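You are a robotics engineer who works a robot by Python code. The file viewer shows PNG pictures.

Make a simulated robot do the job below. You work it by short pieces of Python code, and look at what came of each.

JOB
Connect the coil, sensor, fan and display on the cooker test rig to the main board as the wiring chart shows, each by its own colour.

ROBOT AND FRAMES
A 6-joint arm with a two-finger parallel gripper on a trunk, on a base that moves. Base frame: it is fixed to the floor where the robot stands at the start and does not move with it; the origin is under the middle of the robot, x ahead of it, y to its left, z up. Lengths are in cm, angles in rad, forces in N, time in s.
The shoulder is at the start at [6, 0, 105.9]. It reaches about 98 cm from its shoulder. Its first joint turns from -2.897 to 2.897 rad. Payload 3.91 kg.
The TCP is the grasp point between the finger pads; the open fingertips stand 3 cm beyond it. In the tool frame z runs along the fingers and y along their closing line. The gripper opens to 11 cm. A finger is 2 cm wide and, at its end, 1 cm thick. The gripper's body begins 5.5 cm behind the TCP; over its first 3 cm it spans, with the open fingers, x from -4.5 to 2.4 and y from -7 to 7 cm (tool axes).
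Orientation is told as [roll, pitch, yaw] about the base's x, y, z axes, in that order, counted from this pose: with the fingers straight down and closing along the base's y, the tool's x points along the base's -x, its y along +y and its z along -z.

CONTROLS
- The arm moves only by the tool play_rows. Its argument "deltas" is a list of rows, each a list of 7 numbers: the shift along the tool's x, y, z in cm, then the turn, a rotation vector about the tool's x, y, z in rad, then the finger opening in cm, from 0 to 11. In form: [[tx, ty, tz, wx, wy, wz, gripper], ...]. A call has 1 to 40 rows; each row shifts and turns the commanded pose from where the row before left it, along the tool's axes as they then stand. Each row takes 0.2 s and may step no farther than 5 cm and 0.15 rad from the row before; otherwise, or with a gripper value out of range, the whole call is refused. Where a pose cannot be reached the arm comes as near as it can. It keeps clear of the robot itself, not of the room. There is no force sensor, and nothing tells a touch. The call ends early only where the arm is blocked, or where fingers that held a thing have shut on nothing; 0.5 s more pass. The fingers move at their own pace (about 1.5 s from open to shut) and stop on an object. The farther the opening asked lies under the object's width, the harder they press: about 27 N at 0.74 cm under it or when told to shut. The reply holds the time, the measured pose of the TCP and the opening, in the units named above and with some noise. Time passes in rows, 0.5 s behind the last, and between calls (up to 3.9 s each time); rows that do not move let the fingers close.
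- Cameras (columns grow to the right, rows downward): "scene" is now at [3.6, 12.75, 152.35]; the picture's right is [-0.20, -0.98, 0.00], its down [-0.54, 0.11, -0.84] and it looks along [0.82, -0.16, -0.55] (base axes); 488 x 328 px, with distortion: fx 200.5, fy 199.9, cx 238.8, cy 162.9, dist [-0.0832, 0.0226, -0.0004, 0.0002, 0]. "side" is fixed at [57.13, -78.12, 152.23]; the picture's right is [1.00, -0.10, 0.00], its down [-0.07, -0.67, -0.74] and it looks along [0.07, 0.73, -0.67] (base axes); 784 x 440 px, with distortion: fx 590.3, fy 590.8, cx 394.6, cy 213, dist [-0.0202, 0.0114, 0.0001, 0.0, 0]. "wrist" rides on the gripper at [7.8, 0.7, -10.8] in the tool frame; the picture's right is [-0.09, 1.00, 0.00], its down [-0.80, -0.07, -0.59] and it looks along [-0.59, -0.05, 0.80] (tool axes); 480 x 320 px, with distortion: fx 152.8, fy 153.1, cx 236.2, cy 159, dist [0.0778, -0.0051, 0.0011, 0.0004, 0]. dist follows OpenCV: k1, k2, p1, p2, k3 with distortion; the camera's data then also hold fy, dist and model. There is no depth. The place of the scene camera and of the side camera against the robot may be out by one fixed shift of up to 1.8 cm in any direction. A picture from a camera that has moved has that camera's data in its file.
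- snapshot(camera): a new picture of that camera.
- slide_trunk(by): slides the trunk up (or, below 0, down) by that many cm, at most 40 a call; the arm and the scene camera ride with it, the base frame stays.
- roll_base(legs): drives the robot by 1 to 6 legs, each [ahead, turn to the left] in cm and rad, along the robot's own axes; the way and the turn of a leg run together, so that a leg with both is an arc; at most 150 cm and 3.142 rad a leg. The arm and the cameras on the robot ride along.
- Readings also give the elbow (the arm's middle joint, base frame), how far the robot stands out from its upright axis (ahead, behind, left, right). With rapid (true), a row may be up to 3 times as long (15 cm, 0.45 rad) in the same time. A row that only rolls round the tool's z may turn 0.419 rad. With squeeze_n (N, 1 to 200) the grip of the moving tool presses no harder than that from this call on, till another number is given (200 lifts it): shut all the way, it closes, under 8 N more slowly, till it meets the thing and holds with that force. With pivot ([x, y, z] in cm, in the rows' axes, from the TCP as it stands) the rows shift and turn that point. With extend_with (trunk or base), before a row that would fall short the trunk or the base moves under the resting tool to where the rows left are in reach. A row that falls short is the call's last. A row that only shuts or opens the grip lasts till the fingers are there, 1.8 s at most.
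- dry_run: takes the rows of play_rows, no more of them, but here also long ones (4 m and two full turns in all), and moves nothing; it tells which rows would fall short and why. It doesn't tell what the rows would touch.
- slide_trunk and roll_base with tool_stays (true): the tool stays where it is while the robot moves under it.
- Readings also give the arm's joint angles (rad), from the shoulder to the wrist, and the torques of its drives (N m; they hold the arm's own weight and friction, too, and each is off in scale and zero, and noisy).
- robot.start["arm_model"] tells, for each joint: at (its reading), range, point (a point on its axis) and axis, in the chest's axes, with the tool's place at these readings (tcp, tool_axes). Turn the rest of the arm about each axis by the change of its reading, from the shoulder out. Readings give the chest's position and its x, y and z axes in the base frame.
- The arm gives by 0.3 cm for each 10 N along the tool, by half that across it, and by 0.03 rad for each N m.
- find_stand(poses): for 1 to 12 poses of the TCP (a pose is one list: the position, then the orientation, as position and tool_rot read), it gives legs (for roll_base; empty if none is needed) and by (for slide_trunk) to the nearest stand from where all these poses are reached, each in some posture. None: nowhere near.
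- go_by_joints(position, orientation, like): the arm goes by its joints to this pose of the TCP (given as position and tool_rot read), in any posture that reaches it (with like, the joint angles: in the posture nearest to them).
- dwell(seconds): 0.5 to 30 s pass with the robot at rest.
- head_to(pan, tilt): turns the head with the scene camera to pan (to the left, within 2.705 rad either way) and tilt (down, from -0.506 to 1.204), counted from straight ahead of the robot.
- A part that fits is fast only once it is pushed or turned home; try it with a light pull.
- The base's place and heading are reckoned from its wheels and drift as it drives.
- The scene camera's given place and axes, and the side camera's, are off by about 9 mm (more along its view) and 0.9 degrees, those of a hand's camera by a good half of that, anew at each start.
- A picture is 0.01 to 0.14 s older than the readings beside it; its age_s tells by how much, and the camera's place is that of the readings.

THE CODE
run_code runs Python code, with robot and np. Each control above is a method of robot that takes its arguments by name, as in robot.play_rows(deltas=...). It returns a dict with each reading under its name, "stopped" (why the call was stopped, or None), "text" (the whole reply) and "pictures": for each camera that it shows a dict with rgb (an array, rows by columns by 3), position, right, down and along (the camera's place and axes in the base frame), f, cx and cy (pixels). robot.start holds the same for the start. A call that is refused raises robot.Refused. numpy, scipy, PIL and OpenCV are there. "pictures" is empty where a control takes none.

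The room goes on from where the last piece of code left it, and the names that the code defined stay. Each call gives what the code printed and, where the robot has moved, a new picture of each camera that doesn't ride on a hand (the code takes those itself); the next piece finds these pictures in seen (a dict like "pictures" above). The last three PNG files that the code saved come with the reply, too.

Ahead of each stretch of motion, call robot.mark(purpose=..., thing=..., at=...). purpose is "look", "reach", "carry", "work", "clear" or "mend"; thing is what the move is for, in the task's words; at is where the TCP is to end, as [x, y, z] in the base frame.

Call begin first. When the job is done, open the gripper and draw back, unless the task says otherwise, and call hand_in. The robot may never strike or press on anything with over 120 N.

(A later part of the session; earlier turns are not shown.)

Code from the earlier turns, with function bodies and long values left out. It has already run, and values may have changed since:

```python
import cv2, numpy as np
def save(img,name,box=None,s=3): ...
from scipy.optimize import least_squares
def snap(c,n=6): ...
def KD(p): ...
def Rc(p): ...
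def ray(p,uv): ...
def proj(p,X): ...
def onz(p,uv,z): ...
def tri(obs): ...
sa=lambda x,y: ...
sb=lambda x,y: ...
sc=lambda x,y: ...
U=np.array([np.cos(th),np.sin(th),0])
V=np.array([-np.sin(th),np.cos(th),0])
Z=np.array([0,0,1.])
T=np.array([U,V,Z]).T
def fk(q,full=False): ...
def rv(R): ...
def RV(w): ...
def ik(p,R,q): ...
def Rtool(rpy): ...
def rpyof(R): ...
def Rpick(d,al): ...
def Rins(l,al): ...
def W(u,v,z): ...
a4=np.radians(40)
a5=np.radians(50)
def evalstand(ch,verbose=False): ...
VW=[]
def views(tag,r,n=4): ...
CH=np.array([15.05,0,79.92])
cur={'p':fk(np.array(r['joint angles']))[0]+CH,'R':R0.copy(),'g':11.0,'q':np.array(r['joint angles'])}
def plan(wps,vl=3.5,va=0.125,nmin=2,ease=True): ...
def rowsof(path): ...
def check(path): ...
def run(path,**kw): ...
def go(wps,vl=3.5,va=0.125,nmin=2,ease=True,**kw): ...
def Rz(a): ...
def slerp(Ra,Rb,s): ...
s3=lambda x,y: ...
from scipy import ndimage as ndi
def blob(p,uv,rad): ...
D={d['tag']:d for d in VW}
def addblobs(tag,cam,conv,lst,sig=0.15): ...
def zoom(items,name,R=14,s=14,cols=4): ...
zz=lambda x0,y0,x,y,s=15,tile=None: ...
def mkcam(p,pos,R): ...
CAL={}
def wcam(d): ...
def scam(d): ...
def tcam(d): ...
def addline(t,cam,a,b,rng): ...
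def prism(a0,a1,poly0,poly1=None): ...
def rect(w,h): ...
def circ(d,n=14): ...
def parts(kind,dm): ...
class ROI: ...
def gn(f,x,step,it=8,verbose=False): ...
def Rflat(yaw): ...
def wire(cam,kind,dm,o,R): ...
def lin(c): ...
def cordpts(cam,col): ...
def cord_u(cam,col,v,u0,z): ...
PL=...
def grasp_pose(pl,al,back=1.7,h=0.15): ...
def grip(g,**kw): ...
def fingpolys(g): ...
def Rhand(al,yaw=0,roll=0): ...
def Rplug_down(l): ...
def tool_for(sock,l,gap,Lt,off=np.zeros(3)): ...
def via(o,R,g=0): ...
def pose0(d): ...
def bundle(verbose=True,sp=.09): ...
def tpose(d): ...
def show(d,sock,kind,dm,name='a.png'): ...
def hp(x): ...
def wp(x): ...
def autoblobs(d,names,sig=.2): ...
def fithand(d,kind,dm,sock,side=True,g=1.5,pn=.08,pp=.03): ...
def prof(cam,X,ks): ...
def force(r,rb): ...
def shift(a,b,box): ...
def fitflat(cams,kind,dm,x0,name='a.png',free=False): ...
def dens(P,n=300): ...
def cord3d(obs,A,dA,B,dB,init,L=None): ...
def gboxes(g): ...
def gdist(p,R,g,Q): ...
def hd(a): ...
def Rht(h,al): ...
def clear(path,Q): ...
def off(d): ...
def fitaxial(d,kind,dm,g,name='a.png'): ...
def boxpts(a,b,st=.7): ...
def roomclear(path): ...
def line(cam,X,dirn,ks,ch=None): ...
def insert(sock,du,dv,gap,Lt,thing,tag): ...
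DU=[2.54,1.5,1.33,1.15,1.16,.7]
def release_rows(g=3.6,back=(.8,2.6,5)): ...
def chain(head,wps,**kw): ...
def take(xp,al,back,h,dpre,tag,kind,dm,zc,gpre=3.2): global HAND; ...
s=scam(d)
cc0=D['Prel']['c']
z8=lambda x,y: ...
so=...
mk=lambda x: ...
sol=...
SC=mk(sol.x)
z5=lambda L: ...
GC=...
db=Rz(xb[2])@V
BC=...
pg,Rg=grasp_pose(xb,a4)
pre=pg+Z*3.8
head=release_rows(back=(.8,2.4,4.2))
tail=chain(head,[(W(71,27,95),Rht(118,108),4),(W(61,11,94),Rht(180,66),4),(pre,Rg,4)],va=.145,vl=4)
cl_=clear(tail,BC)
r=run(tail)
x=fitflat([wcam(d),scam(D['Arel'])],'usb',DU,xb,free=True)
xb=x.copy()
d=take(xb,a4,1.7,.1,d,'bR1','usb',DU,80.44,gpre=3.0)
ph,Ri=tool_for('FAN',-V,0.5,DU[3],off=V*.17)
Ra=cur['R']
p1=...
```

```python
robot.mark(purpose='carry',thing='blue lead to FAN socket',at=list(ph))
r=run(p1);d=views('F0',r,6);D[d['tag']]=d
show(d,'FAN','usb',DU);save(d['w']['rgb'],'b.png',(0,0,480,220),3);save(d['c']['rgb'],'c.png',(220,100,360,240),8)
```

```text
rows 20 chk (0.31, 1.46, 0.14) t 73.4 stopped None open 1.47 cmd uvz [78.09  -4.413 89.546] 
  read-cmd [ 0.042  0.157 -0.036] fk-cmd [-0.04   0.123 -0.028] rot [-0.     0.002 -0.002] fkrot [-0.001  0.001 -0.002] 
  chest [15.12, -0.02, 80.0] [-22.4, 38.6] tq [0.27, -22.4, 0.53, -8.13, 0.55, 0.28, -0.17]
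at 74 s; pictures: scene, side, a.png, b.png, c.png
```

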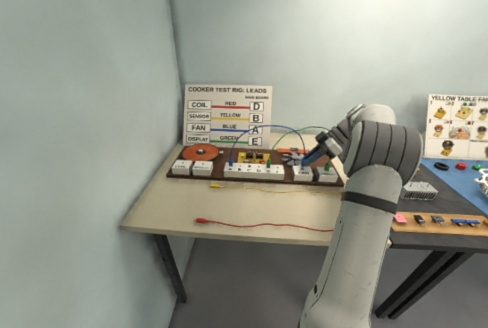

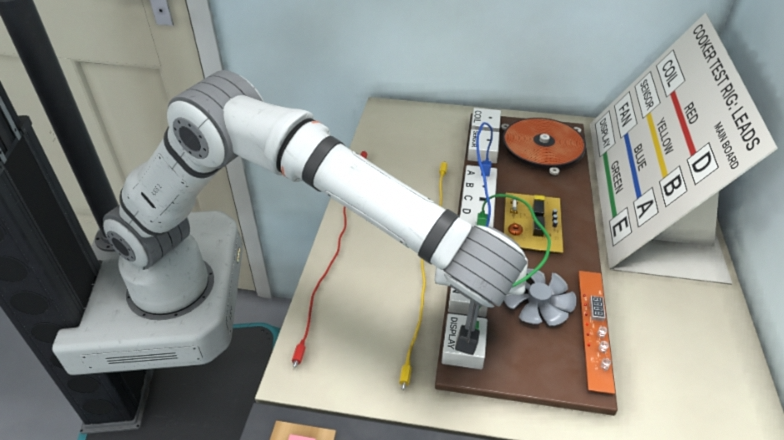

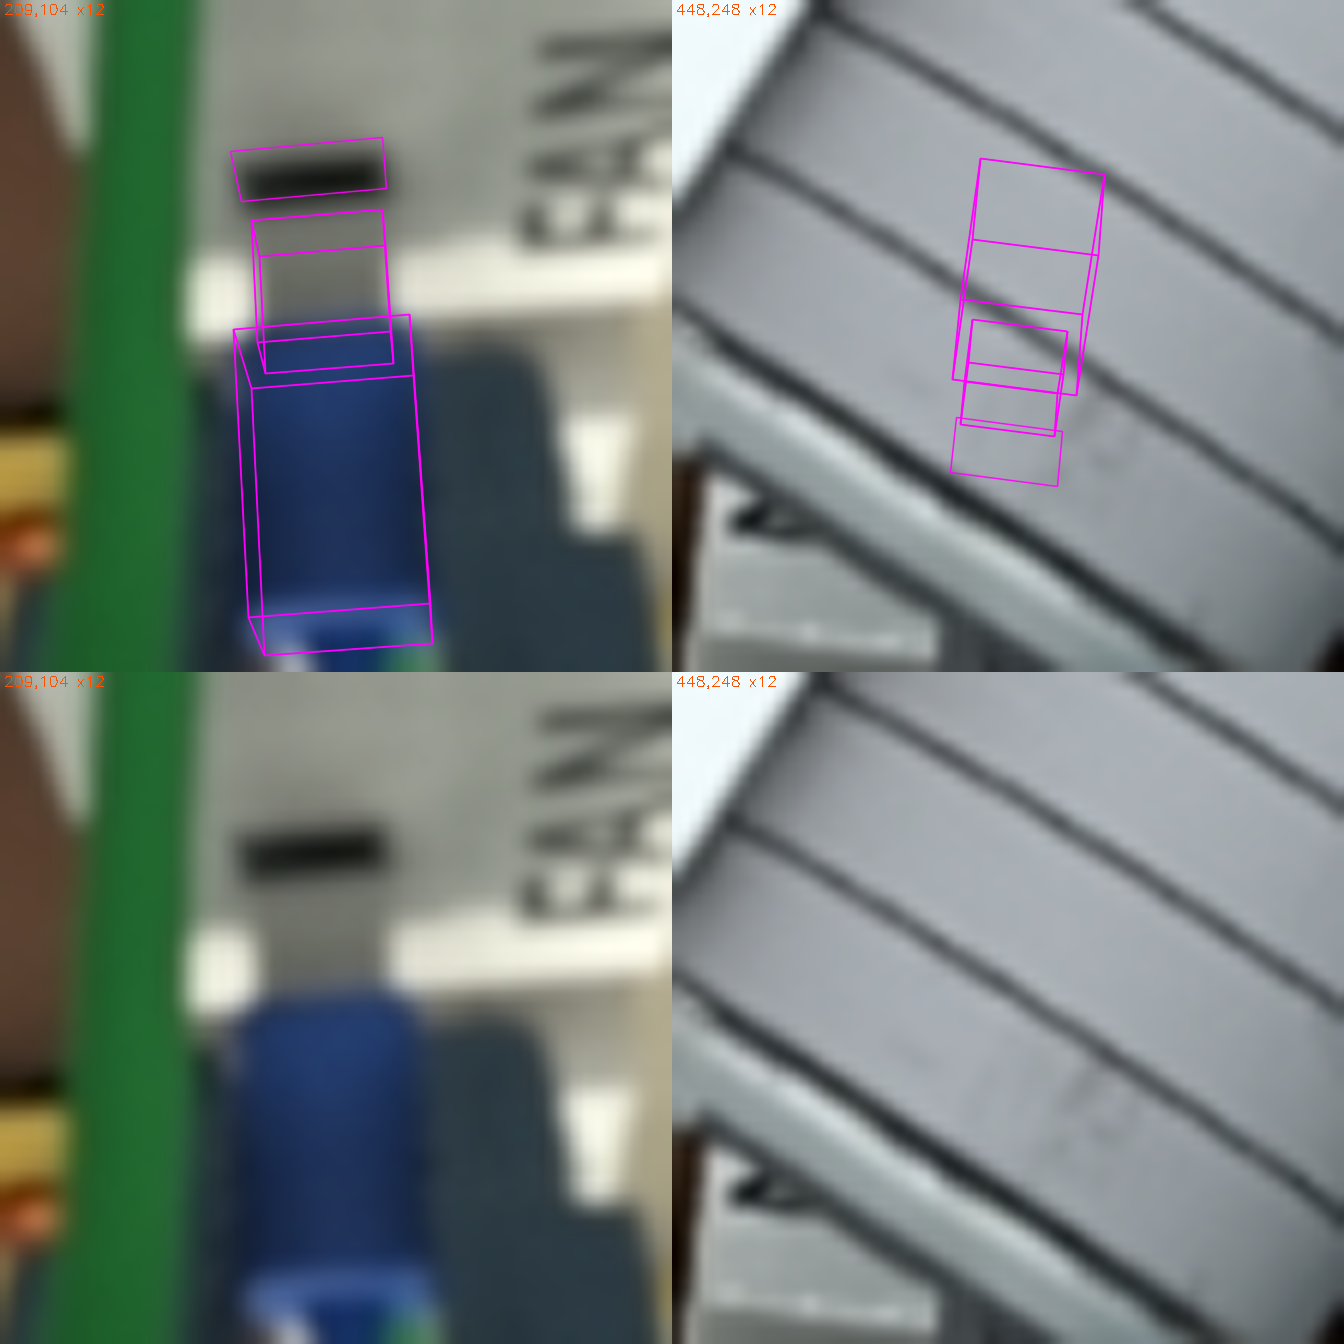

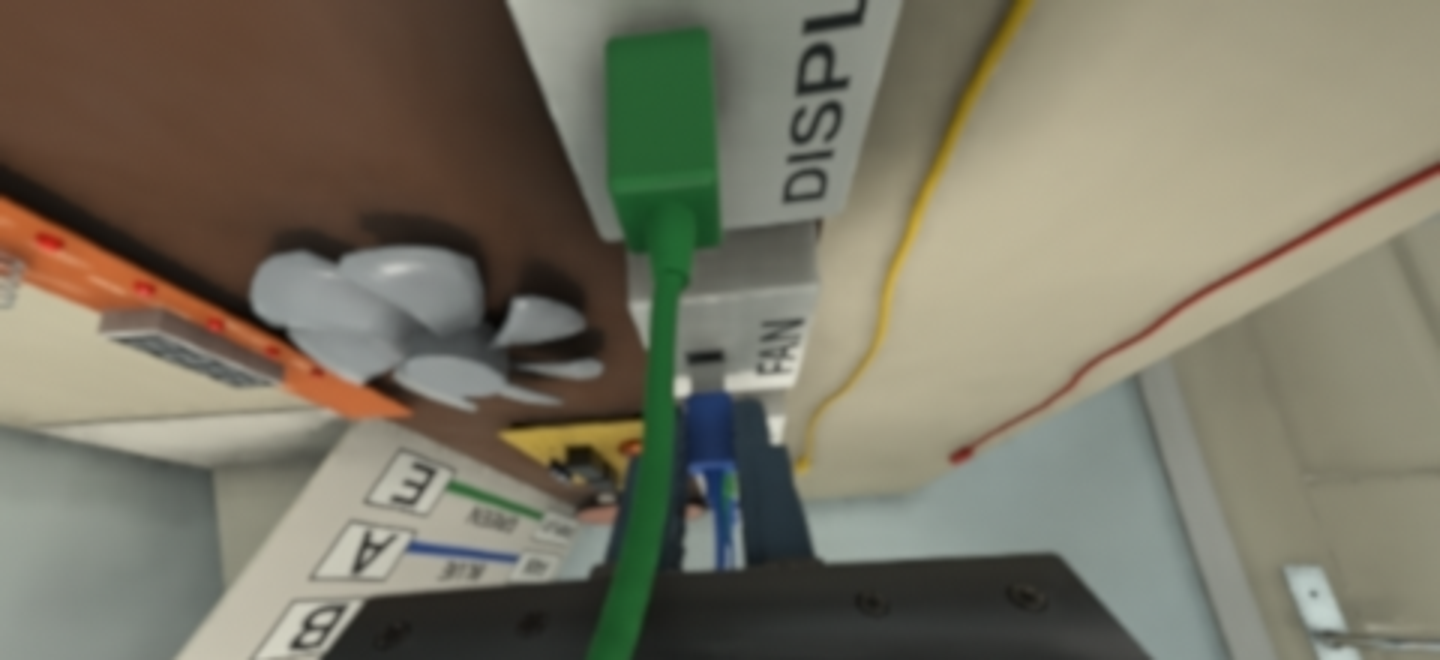

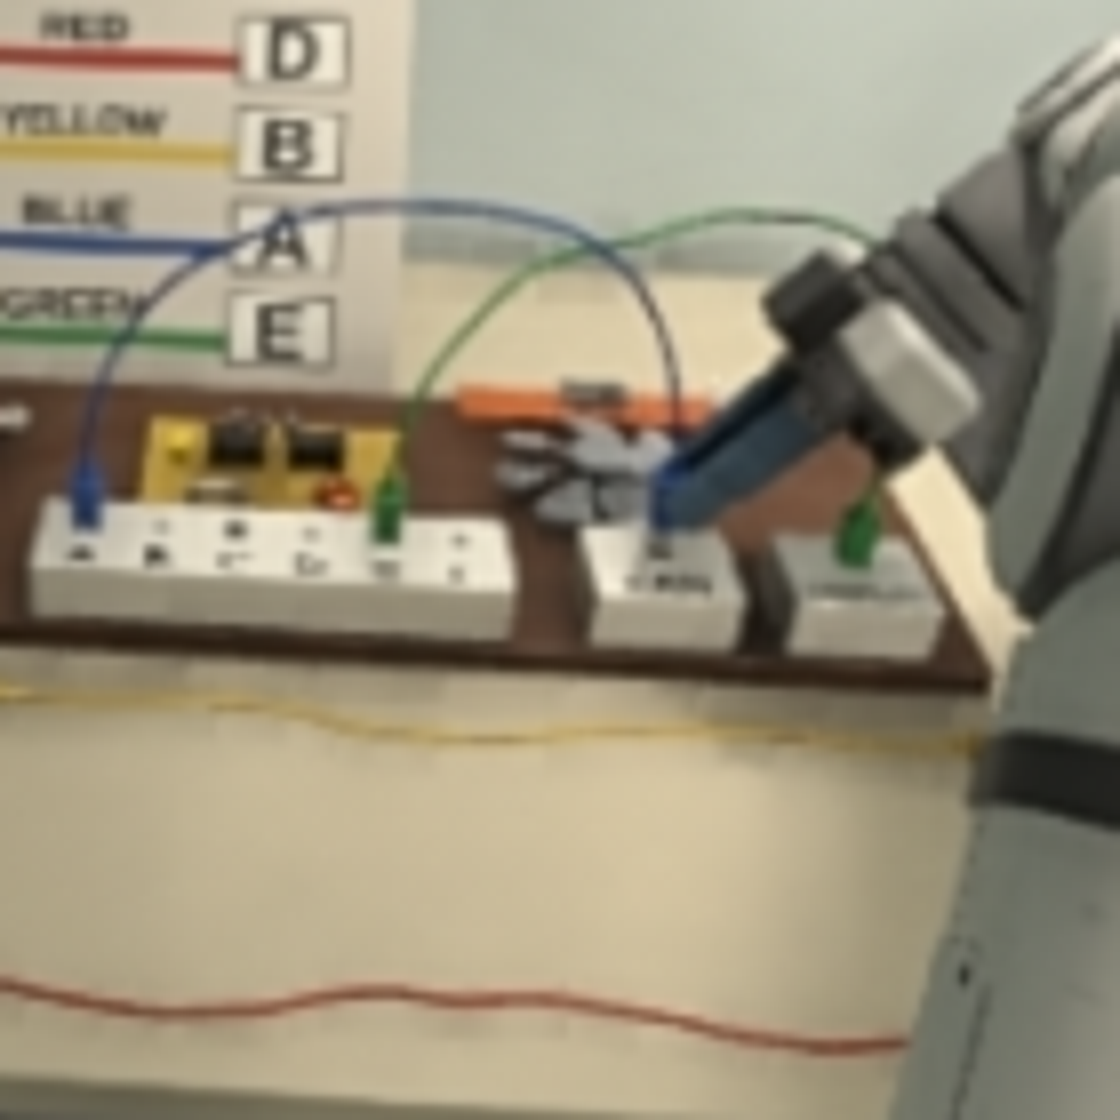

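```python
c=wcam(d);X=CAL['X']['FAN'];b=blob(d['w'],proj(c,X)+[0,1],8.5);print(b,proj(c,X))
ks=np.arange(-1,1.61,.1);red=[1,0,0]
print(np.c_[ks,prof(c,X,ks),line(c,X+Z*.08,U,ks,red),line(c,X+Z*.95,U,ks,red)].round(1))
Rp=Rplug_down(-V);o=CAL['X']['DISP'];x=np.zeros(3)
for rep in range(2):
    ro=ROI(c,'usb',DU,o+W(*x),Rp,sig=1.,marg=4,excl=lambda xx,yy:(yy>64)&(abs(xx-223)<11));x,rms,sd=gn(lambda x:ro.res('usb',DU,o+W(*x),Rp),x,.01)
print('DISP plug apparent offset',x,rms,sd)
sol=least_squares(lambda e:np.r_[proj(c,X+W(*e))-b,proj(c,o+Z*1.27+W(*e))-proj(c,o+Z*1.27+W(*x))],np.zeros(3));print('world shift',sol.x,sol.fun)
p_,R_=pose0(d);print('TCP-FAN',(p_-X)@T-sol.x)
for t,n in(('E1','E'),('E2','E'),('E3','E'),('A0','A'),('Ain','A')):print(t,(tpose(D[t])[0]-CAL['X'][n])@T,(pose0(D[t])[0]-CAL['X'][n])@T)
sc_=dict(SC);sc_['f32']=d['c']['f32'];ks=np.arange(-1.5,1.6,.2)
print(np.c_[ks,line(SC,X,V,ks,red),line(sc_,X,V,ks,red),line(sc_,X+Z*1.9,V,ks,red),line(sc_,CAL['X']['A']+Z*.2,V,ks,red),line(sc_,CAL['X']['E']+Z*.2,V,ks,red),line(sc_,CAL['X']['DISP']+Z*.2,V,ks,red)].round(1))
zoom([(c,(221,48),wire(c,'usb',DU,o+W(*sol.x),Rp))],'a.png',R=45,s=10)
```

```text
[234.694 119.681] [234.338 117.721]
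[[ -1.  128.6 120.9 181.7]
 [ -0.9 126.9 116.9 180.6]
 [ -0.8 125.  106.3 174.6]
 [ -0.7 122.6  83.  154.9]
 [ -0.6 119.7  53.7 125.7]
 [ -0.5 117.1  33.5 104.2]
 [ -0.4 114.7  26.9  98.2]
 [ -0.3 108.4  25.9  97.8]
 [ -0.2  93.   24.4  96.9]
 [ -0.1  66.9  24.3  96. ]
 [ -0.   39.1  24.9  96.1]
 [  0.1  25.9  26.   94.9]
 [  0.2  34.2  28.1  95.2]
 [  0.3  57.2  30.7  95. ]
 [  0.4  80.5  34.4 101. ]
 [  0.5  94.6  44.7 128.5]
 [  0.6  99.5  67.3 167.4]
 [  0.7 100.1  94.5 191.3]
 [  0.8  99.6 112.9 198. ]
 [  0.9  97.6 113.9 197.1]
 [  1.   94.7  98.1 181.7]
 [  1.1  91.9  70.2 138.9]
 [  1.2  89.4  45.5  81.6]
 [  1.3  84.2  35.5  44.4]
 [  1.4  71.7  33.4  34.9]
 [  1.5  53.1  32.4  33.2]
 [  1.6  39.7  31.5  31.9]]
DISP plug apparent offset [ 0.034  0.583 -0.525] 1.376775968657552 [0.004 0.013 0.018]
world shift [-0.047 -0.137  0.3  ] [ 0.154 -0.03  -0.066  0.013]
TCP-FAN [ 0.021 -1.761  4.643]
E1 [0.002 2.3   4.604] [0.087 2.28  4.63 ]
E2 [-0.054  2.055  3.983] [-0.02   1.993  3.998]
E3 [-0.069  2.048  3.253] [-0.019  1.996  3.28 ]
A0 [0.08  2.061 4.892] [0.08  2.061 4.892]
Ain [-0.035  2.133  4.019] [-0.035  2.133  4.019]
[[ -1.5 251.4 147.5  53.7 197.1 214.8 167. ]
 [ -1.3 251.9 145.3  51.7 195.6 213.3 161.9]
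 [ -1.1 253.2 143.8  50.6 193.  208.1 148.2]
 [ -0.9 252.2 141.9  49.9 176.3 190.7 116. ]
 [ -0.7 235.6 131.7  49.8 139.9 147.5  77. ]
 [ -0.5 199.1 112.2  49.6  98.2  91.9  52.4]
 [ -0.3 155.5  96.2  47.6  64.5  55.3  43. ]
 [ -0.1 118.8  88.9  42.8  45.6  42.   41.1]
 [  0.1 104.2  86.2  36.3  41.5  43.7  40.6]
 [  0.3 119.3  90.8  34.7  45.5  60.3  39.4]
 [  0.5 162.7 109.8  46.2  60.2  92.4  46.1]
 [  0.7 212.8 138.8  70.   96.1 132.   66. ]
 [  0.9 241.2 167.5  99.6 140.5 169.4  93.2]
 [  1.1 250.2 189.6 121.  166.8 196.9 119.7]
 [  1.3 251.6 202.  126.1 174.7 211.4 137. ]
 [  1.5 250.7 209.  122.  177.8 217.9 143.4]]
at 74 s; pictures: a.png
```

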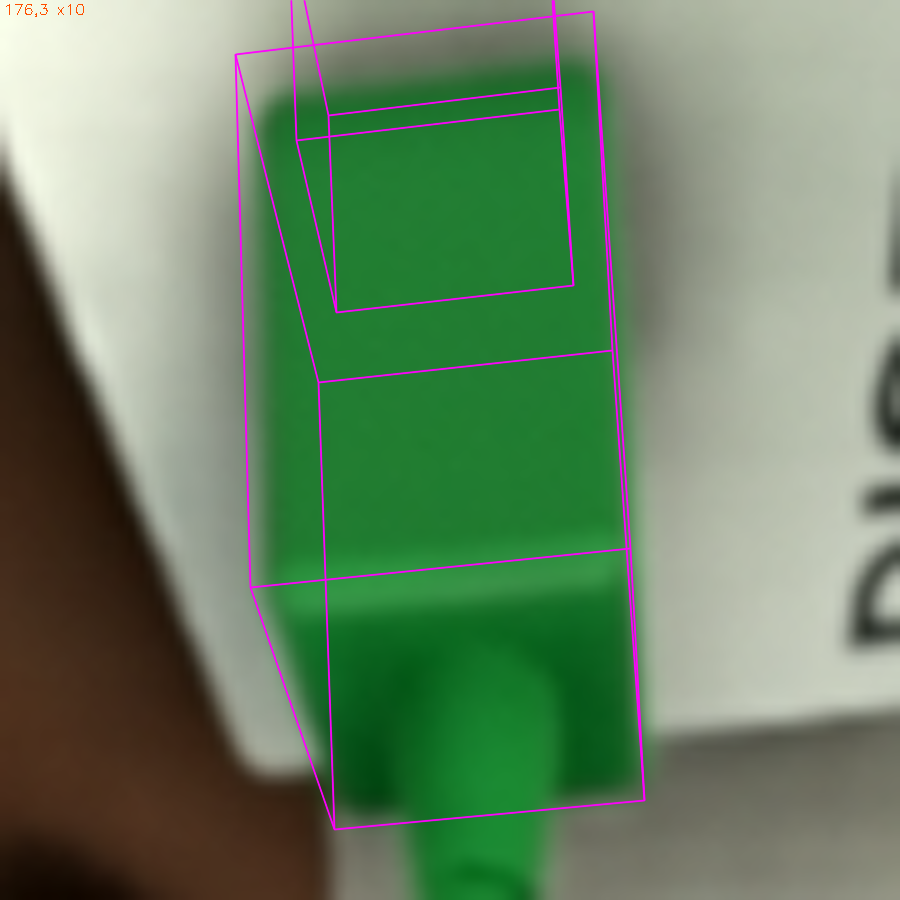

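```python
def samp(cam,X):
    uv=proj(cam,X);return ndi.map_coordinates(cam['f32'].mean(2),[uv[:,1],uv[:,0]],order=1)
def planefix(cam,ref,patches,zs=None):
    zs=CAL['X']['A'][2];G=[]
    for (u0,u1,v0,v1) in patches:
        uu,vv=np.meshgrid(np.arange(u0,u1,.04),np.arange(v0,v1,.04));G.append((uu.shape,np.c_[uu.ravel(),vv.ravel(),np.full(uu.size,zs)]@T.T))
    def nz(a,sh):
        a=a.reshape(sh);a=ndi.gaussian_filter(a,1.5)/ndi.gaussian_filter(a,14);return ((a-a.mean())/a.std()).ravel()/np.sqrt(a.size)
    R_=[nz(samp(ref,X),sh) for sh,X in G];f=lambda e:np.concatenate([nz(samp(cam,X+W(*e)),sh)-r_ for (sh,X),r_ in zip(G,R_)])
    best=min((least_squares(f,np.array(e0,float)+1e-3,diff_step=None,x_scale=.1) for e0 in[(0,0,.1),(0,.15,0),(0,-.15,.2)]),key=lambda s:s.cost)
    return best.x,best.cost
ref=wcam(D['gR0'])
for n in('FAN','DISP'):print(n,(onz(ref,blob(ref,proj(ref,CAL['X'][n]),9),CAL['X'][n][2])-CAL['X'][n])@T)
for pa in([(74.6,76.4,-10.6,-8.4),(74.6,76.4,-12.1,-10.6),(77.2,78.9,-3.2,-1.6)],[(74.6,76.4,-12.1,-8.4),(74.6,76.6,-4.8,-.6)]):
    e,cst=planefix(c,ref,pa);print(e,cst,'TCP-FAN',(p_-X)@T-e)
```

```text
FAN [0.005 0.004 0.   ]
DISP [-0.01   0.003  0.   ]
[-0.006  0.137  0.031] 0.44584023187690136 TCP-FAN [-0.021 -2.035  4.912]
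[ 0.01   0.157 -0.002] 0.399161672342627 TCP-FAN [-0.037 -2.055  4.945]
at 74 s; pictures: none, as the robot has not moved
```

```python
d,ok=insert('FAN',.03,-.02,.46,1.15,'blue plug into FAN socket','F')
if not ok: show(d,'FAN','usb',DU)
save(d['w']['rgb'],'b.png',(0,0,480,320),3);save(d['s']['rgb'],'c.png',(420,170,600,380),5)
```

```text
rows 6 chk (0.4, 1.59, 0.01) t 75.3 stopped None open 1.47 cmd uvz [78.12  -4.433 88.536] 
  read-cmd [-0.031  0.144  0.164] fk-cmd [0.003 0.03  0.178] rot [ 0.001  0.002 -0.004] fkrot [ 0.002  0.    -0.003] 
  chest [15.11, -0.02, 80.0] [-22.4, 38.6] tq [0.28, -20.55, 0.55, -7.23, -0.07, 0.1, -0.13]
ENTER lag 0.21 force [-0.33  -0.38  -3.241]
rows 5 chk (0.42, 1.57, 0.01) t 76.5 stopped None open 1.47 cmd uvz [78.12  -4.433 87.336] 
  read-cmd [0.063 0.025 0.624] fk-cmd [-0.008  0.064  0.447] rot [ 0.006 -0.003 -0.001] fkrot [ 0.007 -0.003 -0.001] 
  chest [15.04, -0.01, 79.85] [-22.4, 38.6] tq [0.74, -15.37, 0.42, -4.73, -1.03, -0.41, -0.12]
PRESS force [ -0.449  -0.258 -11.463] travel [ 0.062 -0.078 -1.735]
rows 4 chk (0.42, 1.57, 0.01) t 77.4 stopped None open 1.47 cmd uvz [78.12  -4.433 88.083] 
  read-cmd [ 0.087  0.052 -0.103] fk-cmd [-0.088  0.034 -0.148] rot [-0.     0.003 -0.001] fkrot [ 0.001  0.003 -0.002] 
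  chest [15.16, 0.0, 80.04] [-22.4, 38.6] tq [0.04, -24.96, 0.58, -10.43, 0.96, 0.52, -0.03]
PULL force [ 0.432 -0.801  5.125] rise [-0.08  -0.03   0.152]
at 77 s; pictures: scene, side, a.png, b.png, c.png
```

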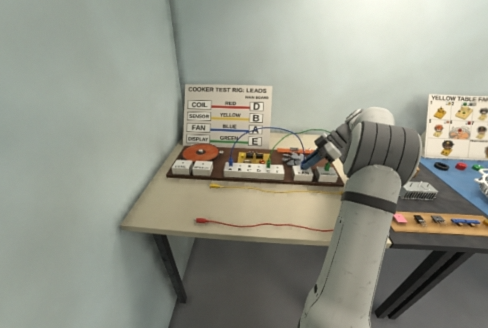

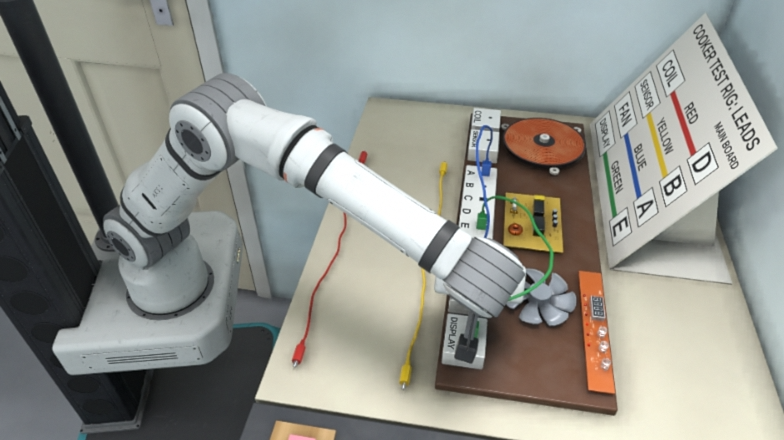

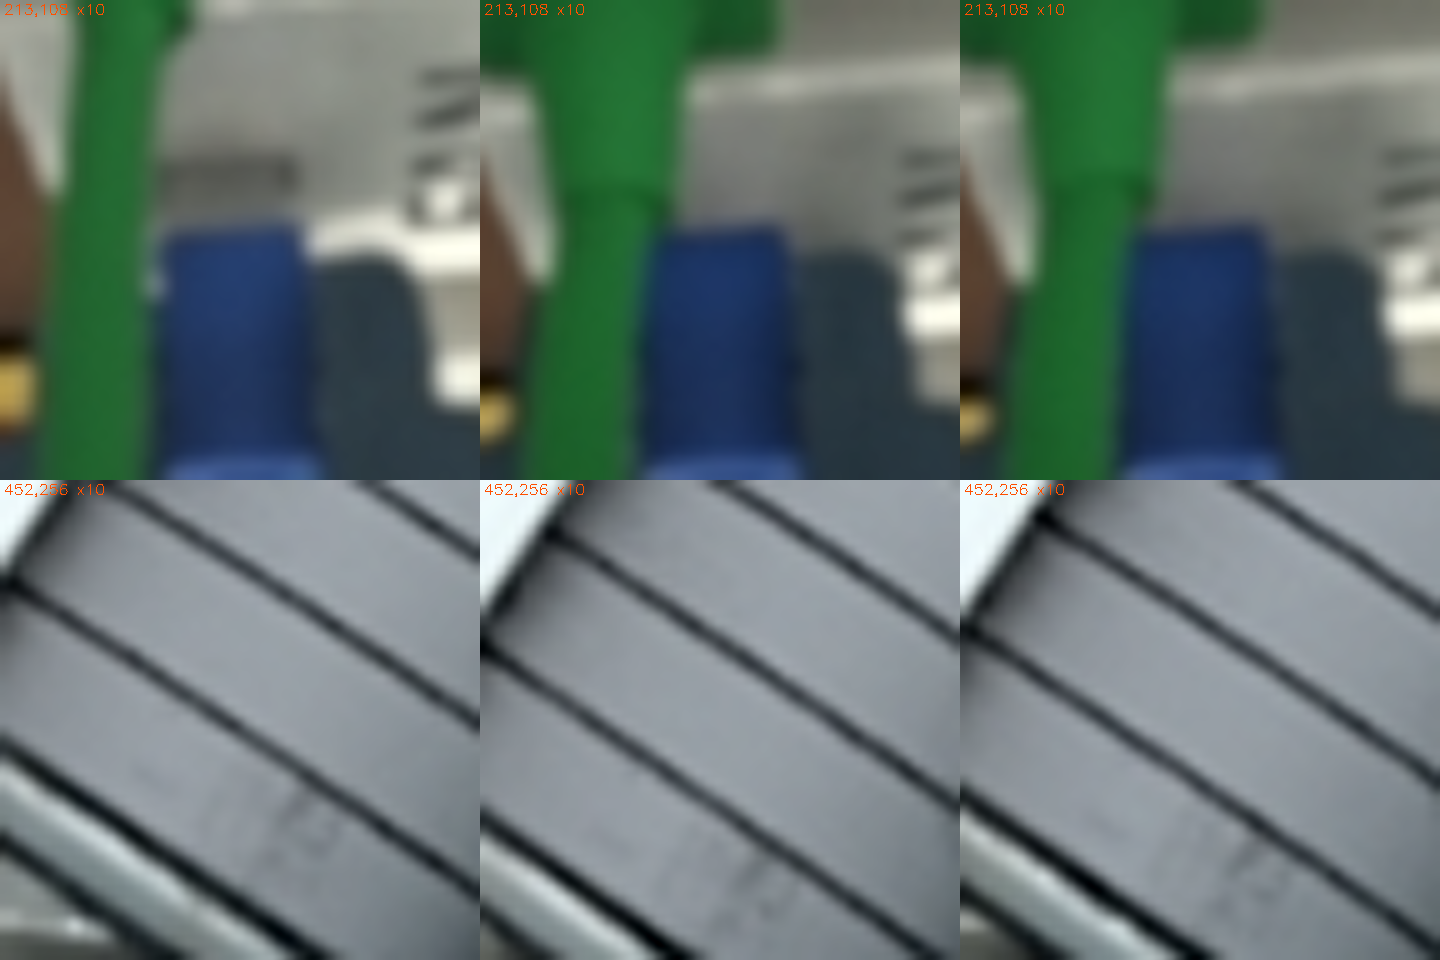

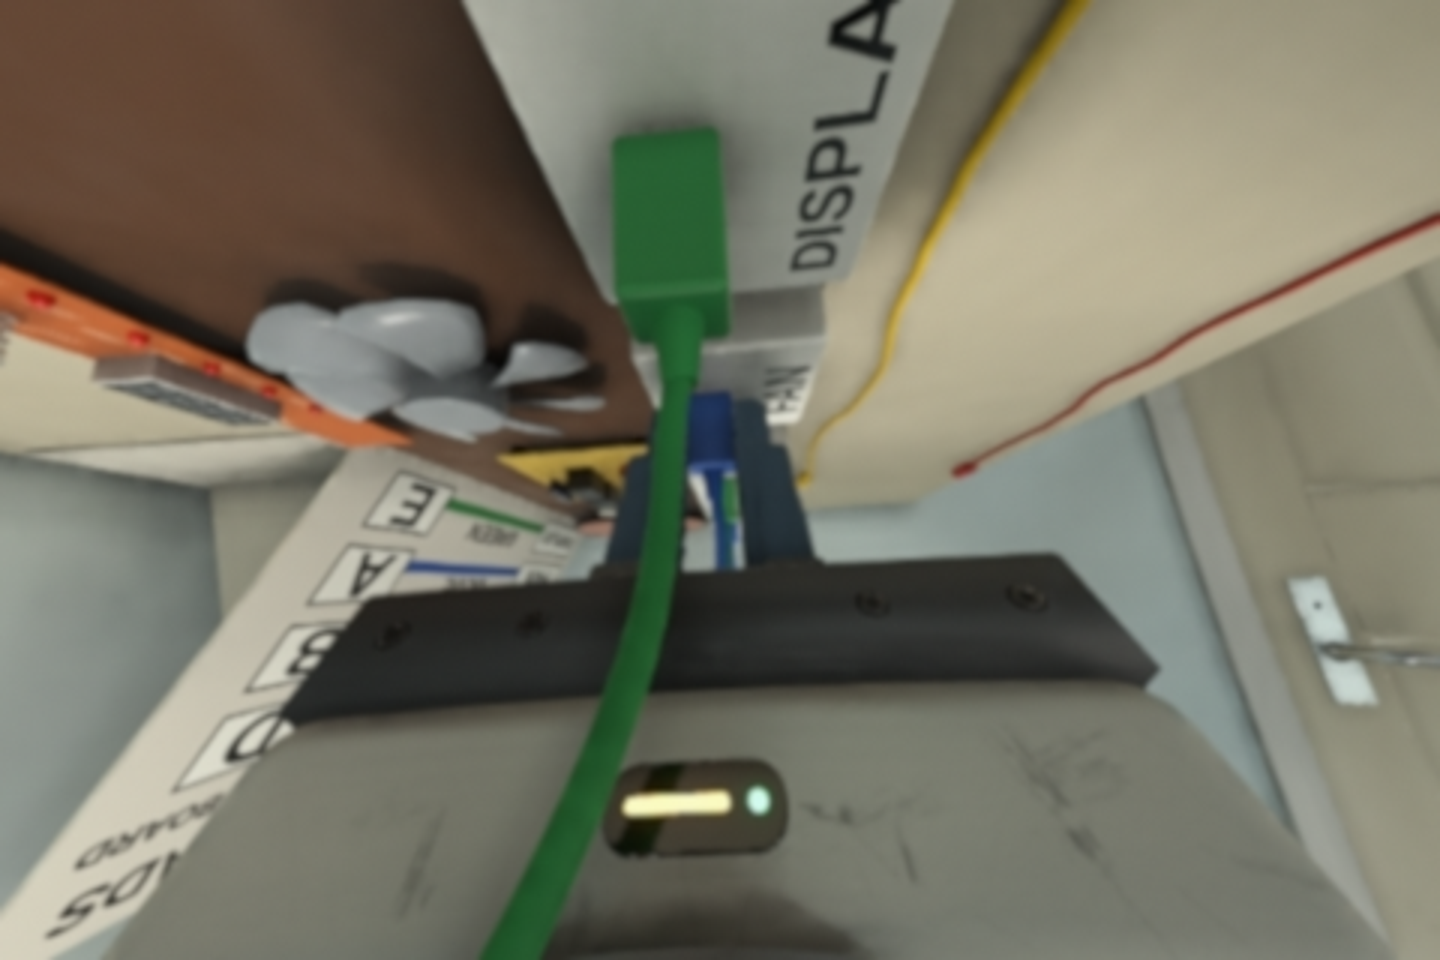

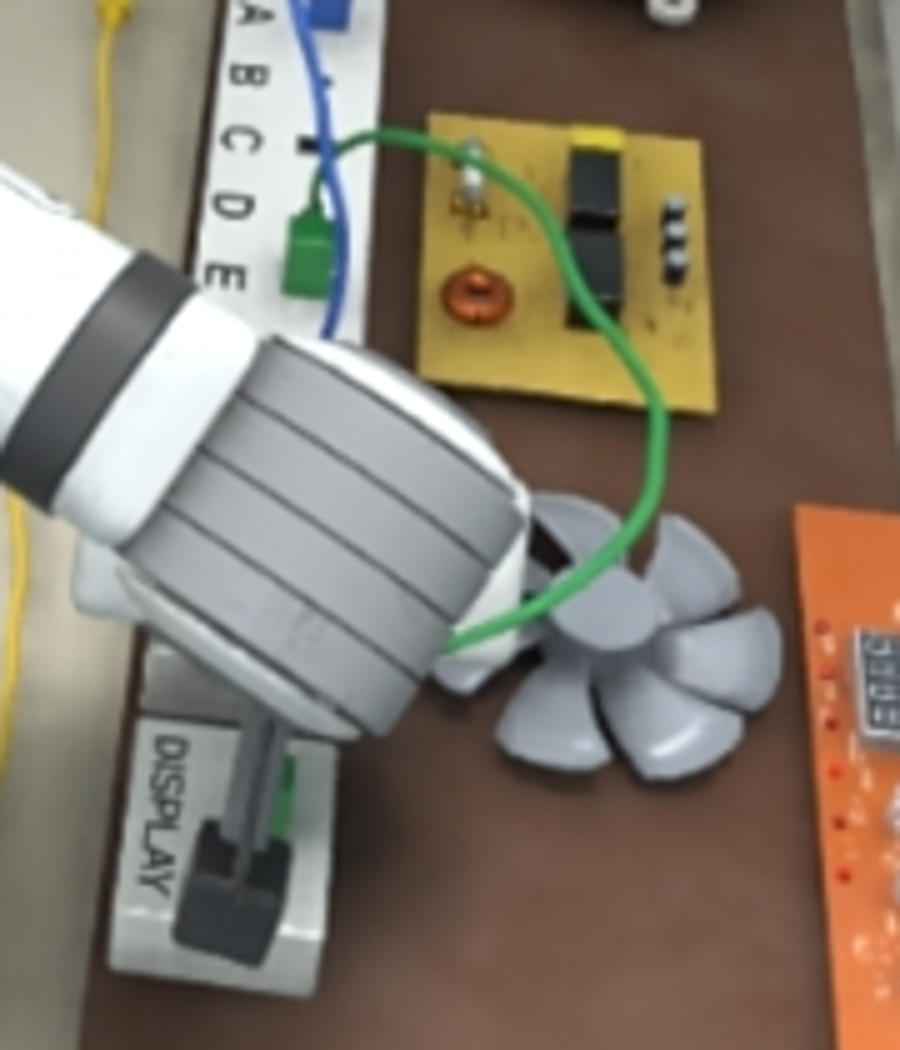

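```python
p0=cur['p']-Z*.17;R=cur['R'];zb=-R[:,2]
head=[(p0,R,2.2),(p0,R,2.9),(p0,R,2.9),(p0+zb*.7,R,2.9),(p0+zb*1.8,R,2.9),(p0+zb*2.8-U*.3,R,2.9),(p0+zb*3.3-U*1.6,R,2.9),(p0+zb*3.4-U*3.8,R,2.9),(p0+zb*3.4-U*6.3,R,2.9),(p0+zb*3.4-U*8.8,R,2.9),(p0+zb*3.4-U*10.8,R,2.9)]
print(check(head),clear(head,np.array([CAL['X']['FAN']+Z*k for k in np.arange(0,8,.3)])))
robot.mark(purpose='clear',thing='blue plug in FAN socket',at=list(head[-1][0]))
r=run(head);d=views('Frel',r);D[d['tag']]=d
save(d['w']['rgb'],'b.png',(0,0,480,320),3);save(d['c']['rgb'],'c.png',(220,100,360,240),8)
DR=[2.55,1.42,1.1,.45];ZPR=80.5
xy=fitflat([scam(d),wcam(D['w2']),wcam(D['A0'])],'rnd',DR,PL['yL'],free=True)
```

```text
(0.36, 1.58, 0.1) [1.1 1.4 1.4 1.4 1.5 1.7 1.5 2.  4.1 6.5 8.3]
rows 11 chk (0.36, 1.58, 0.1) t 80.3 stopped None open 2.88 cmd uvz [67.327 -6.619 90.518] 
  read-cmd [0.183 0.069 0.092] fk-cmd [0.006 0.137 0.098] rot [-0.002 -0.    -0.002] fkrot [-0.    -0.    -0.003] 
  chest [15.15, 0.0, 80.06] [-22.4, 38.6] tq [-0.08, -17.56, 0.51, -9.12, 0.31, 0.45, -0.09]
flat fit [69.929 30.943  0.021  0.136 -0.052  0.008] 2.45 [0.006 0.005 0.003 0.006 0.013 0.004]
at 82 s; pictures: scene, side, b.png, c.png, a.png
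```

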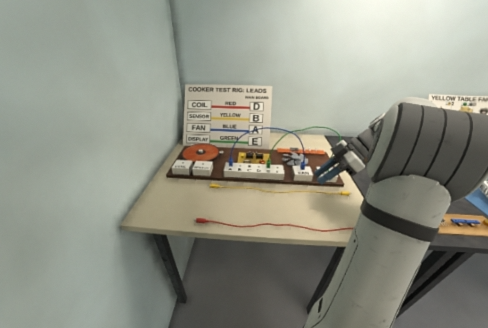

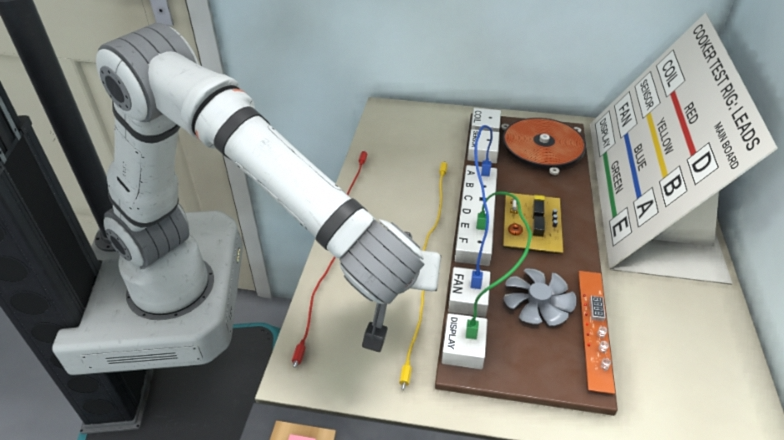

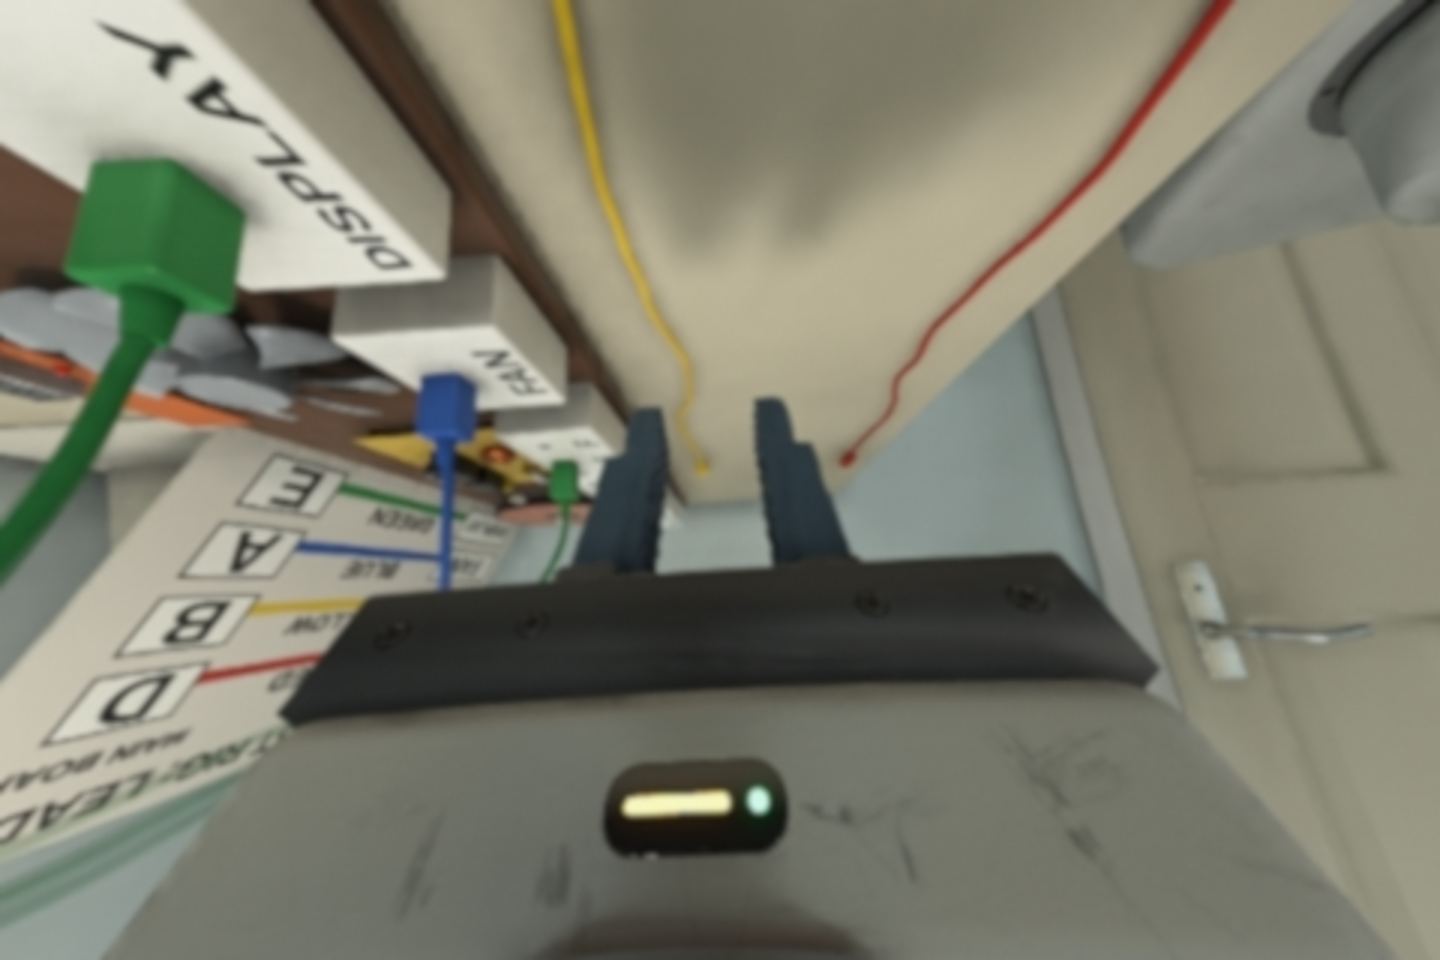

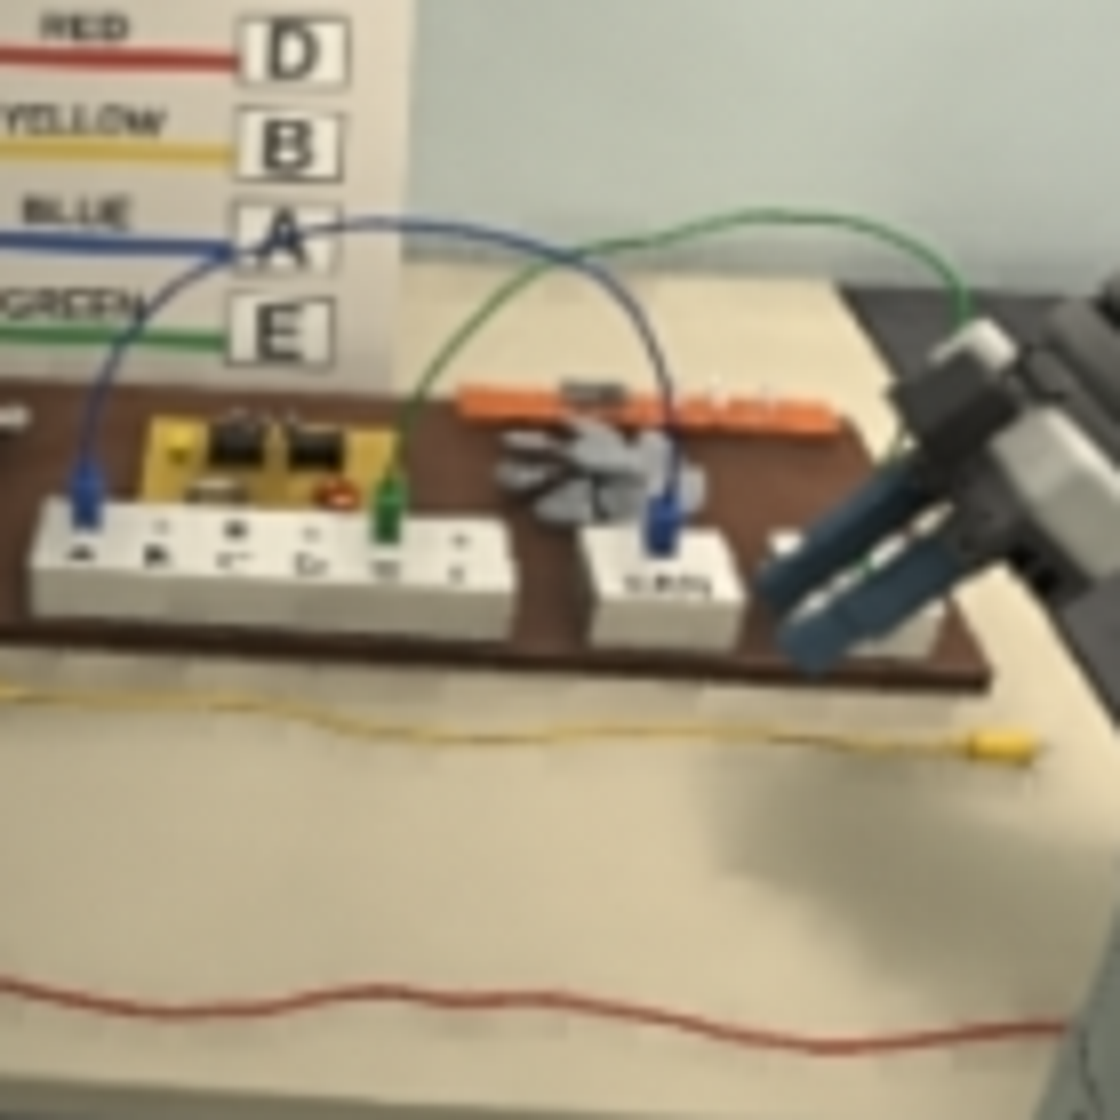

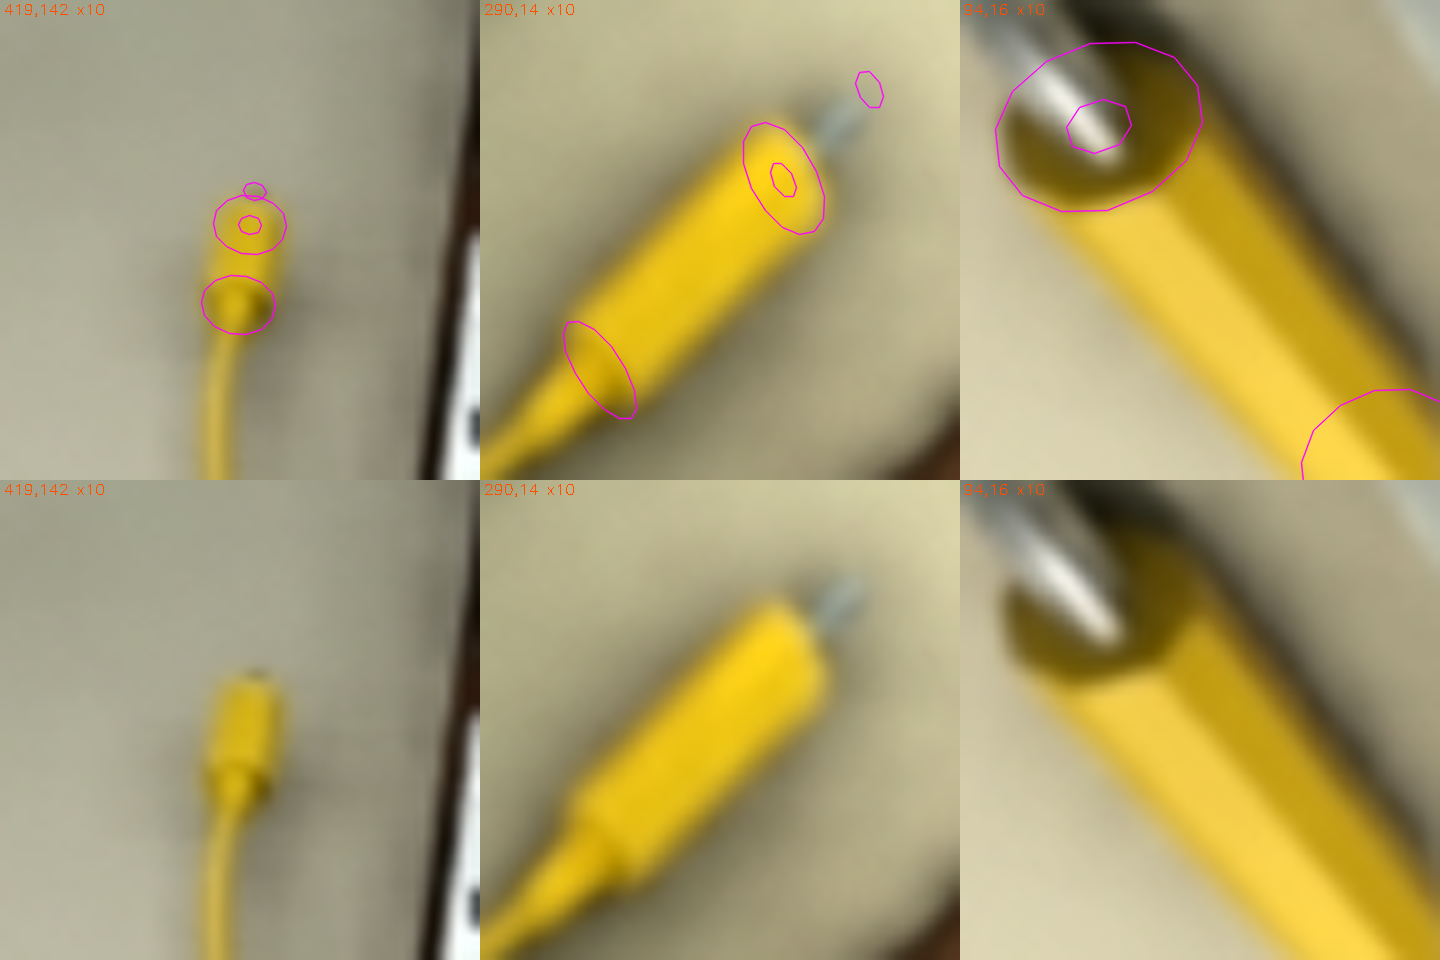

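```python
s=scam(d)
BC=cord3d([(s,[(486,163),(489,148),(491,132),(487,126),(480,128),(477,140),(479,160),(483,185),(485,205),(486,225),(482,248),(478,265),(477,274)],False),(SC,[z8(*p) for p in[(88,470),(105,380),(160,300),(240,252),(320,228),(400,220),(490,232),(580,262),(640,330),(672,420),(668,500)]],True)],CAL['X']['A']+Z*2.55,Z,CAL['X']['FAN']+Z*2.55,Z,[(78,22,95),(77,15,99),(77,6,99),(78,-1,95)],L=44)
print((BC@T)[::6].round(1))
pg,Rg=grasp_pose(xy,a5,back=1.9,h=.12);pre=pg-Rg[:,2]*2+Z*2.2
path=plan([(W(64,2,92),Rht(225,105),3.1),(W(64.5,17,91),Rht(135,65),3.3),(pre,Rg,3.4)],va=.145,vl=4)
cl_=clear(path,BC);print(len(path),check(path),roomclear(path),cl_,roomclear([(pg,Rg,3)]),gdist(pg,Rg,3,BC).round(1))
assert cl_[:-3].min()>1
robot.mark(purpose='reach',thing='yellow lead, left plug',at=list(pg))
r=run(path);d=views('yL0',r)
autoblobs(d,['COIL','SENSOR']);bundle(False);print(CAL['e']['yL0'][:3]@T,off(d)@T)
ZP=80.52
x=fitflat([wcam(d),wcam(D['w2']),scam(D['Frel'])],'rnd',DR,xy[:3],free=True)
save(d['w']['rgb'],'b.png',(0,0,480,320),3)
```

```text
cost 3.6095498294112573 len 43.88628534803141
[[ 78.   24.4  87.1]
 [ 78.1  23.6  91.5]
 [ 78.   21.7  95.5]
 [ 76.8  18.7  98.6]
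 [ 75.9  14.8 100.7]
 [ 75.9  10.4 101.2]
 [ 76.6   6.1 100.3]
 [ 77.7   2.4  98.2]
 [ 78.4  -0.3  94.8]
 [ 78.2  -2.   90.7]]
26 (0.44, 1.11, 0.23) {'table': np.float64(8.4), 'wall': np.float64(27.1), 'rig': np.float64(4.2), 'fing': [5.4, 5.9, 6.5, 7.2, 7.7, 8.1, 8.4, 8.6, 8.8, 8.9, 9.2, 9.5, 9.9, 10.1, 9.9, 9.6, 9.4, 9.1, 8.7, 8.2, 7.1, 5.7, 4.3, 2.9, 1.8, 1.3]} [8.5 8.7 9.1 9.3 9.5 9.6 9.5 9.3 8.8 8.2 7.6 7.  6.2 5.3 4.6 4.  3.2 2.5 2.1 1.5 0.4 0.  0.  0.  0.  0. ] {'table': np.float64(4.7), 'wall': np.float64(25.8), 'rig': np.float64(1.0), 'fing': [0.7]} [ 7.8 11.   4.6  9.4  1.6  6.5  3.   0.   6.1  5.7]
Traceback (most recent call last):
  File "code47", line 8, in <module>
    assert cl_[:-3].min()>1
           ^^^^^^^^^^^^^^^^
AssertionError
at 82 s; pictures: none, as the robot has not moved
```

```python
print('box front',onz(wcam(D['gR0']),s3(297,515),84.55)@T,onz(wcam(D['w4']),s3(1013,424),84.55)@T)
pre=pg-Rg[:,2]*1.5+Z*2.4-U*.5
path=plan([(W(64,2,92),Rht(225,105),2.9),(W(64,17,91),Rht(135,65),2.9),(pre,Rg,2.9)],va=.145,vl=4)
robot.mark(purpose='reach',thing='yellow lead, left plug',at=list(pg))
r=run(path);d=views('yL0',r)
autoblobs(d,['COIL','SENSOR']);bundle(False);print(CAL['e']['yL0'][:3]@T,off(d)@T)
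ZP=80.52
x=fitflat([wcam(d),wcam(D['w2']),scam(D['Frel'])],'rnd',DR,xy[:3],free=True)
save(d['w']['rgb'],'b.png',(0,0,480,320),3)
```

```text
box front [74.629  4.487 84.55 ] [74.379 46.252 84.55 ]
rows 26 chk (0.45, 1.1, 0.23) t 87.1 stopped None open 2.88 cmd uvz [69.513 26.917 86.46 ] 
  read-cmd [0.114 0.069 0.13 ] fk-cmd [ 0.079 -0.051  0.014] rot [0.002 0.003 0.   ] fkrot [0.002 0.004 0.   ] 
  chest [15.14, 0.01, 80.06] [-22.4, 38.6] tq [0.99, -17.39, 0.32, -8.4, 0.59, 0.14, -0.17]
COIL [317.052 -15.096] [ 2.443 -4.215]
SENSOR [320.136  70.112] [0.342 0.675]
[ 0.113  0.181 -0.313] [ 0.197  0.151 -0.299]
flat fit [69.997 31.118  0.016 -0.395  0.069  0.03 ] 1.41 [0.01  0.01  0.004 0.025 0.024 0.009]
at 87 s; pictures: scene, side, a.png, b.png
```

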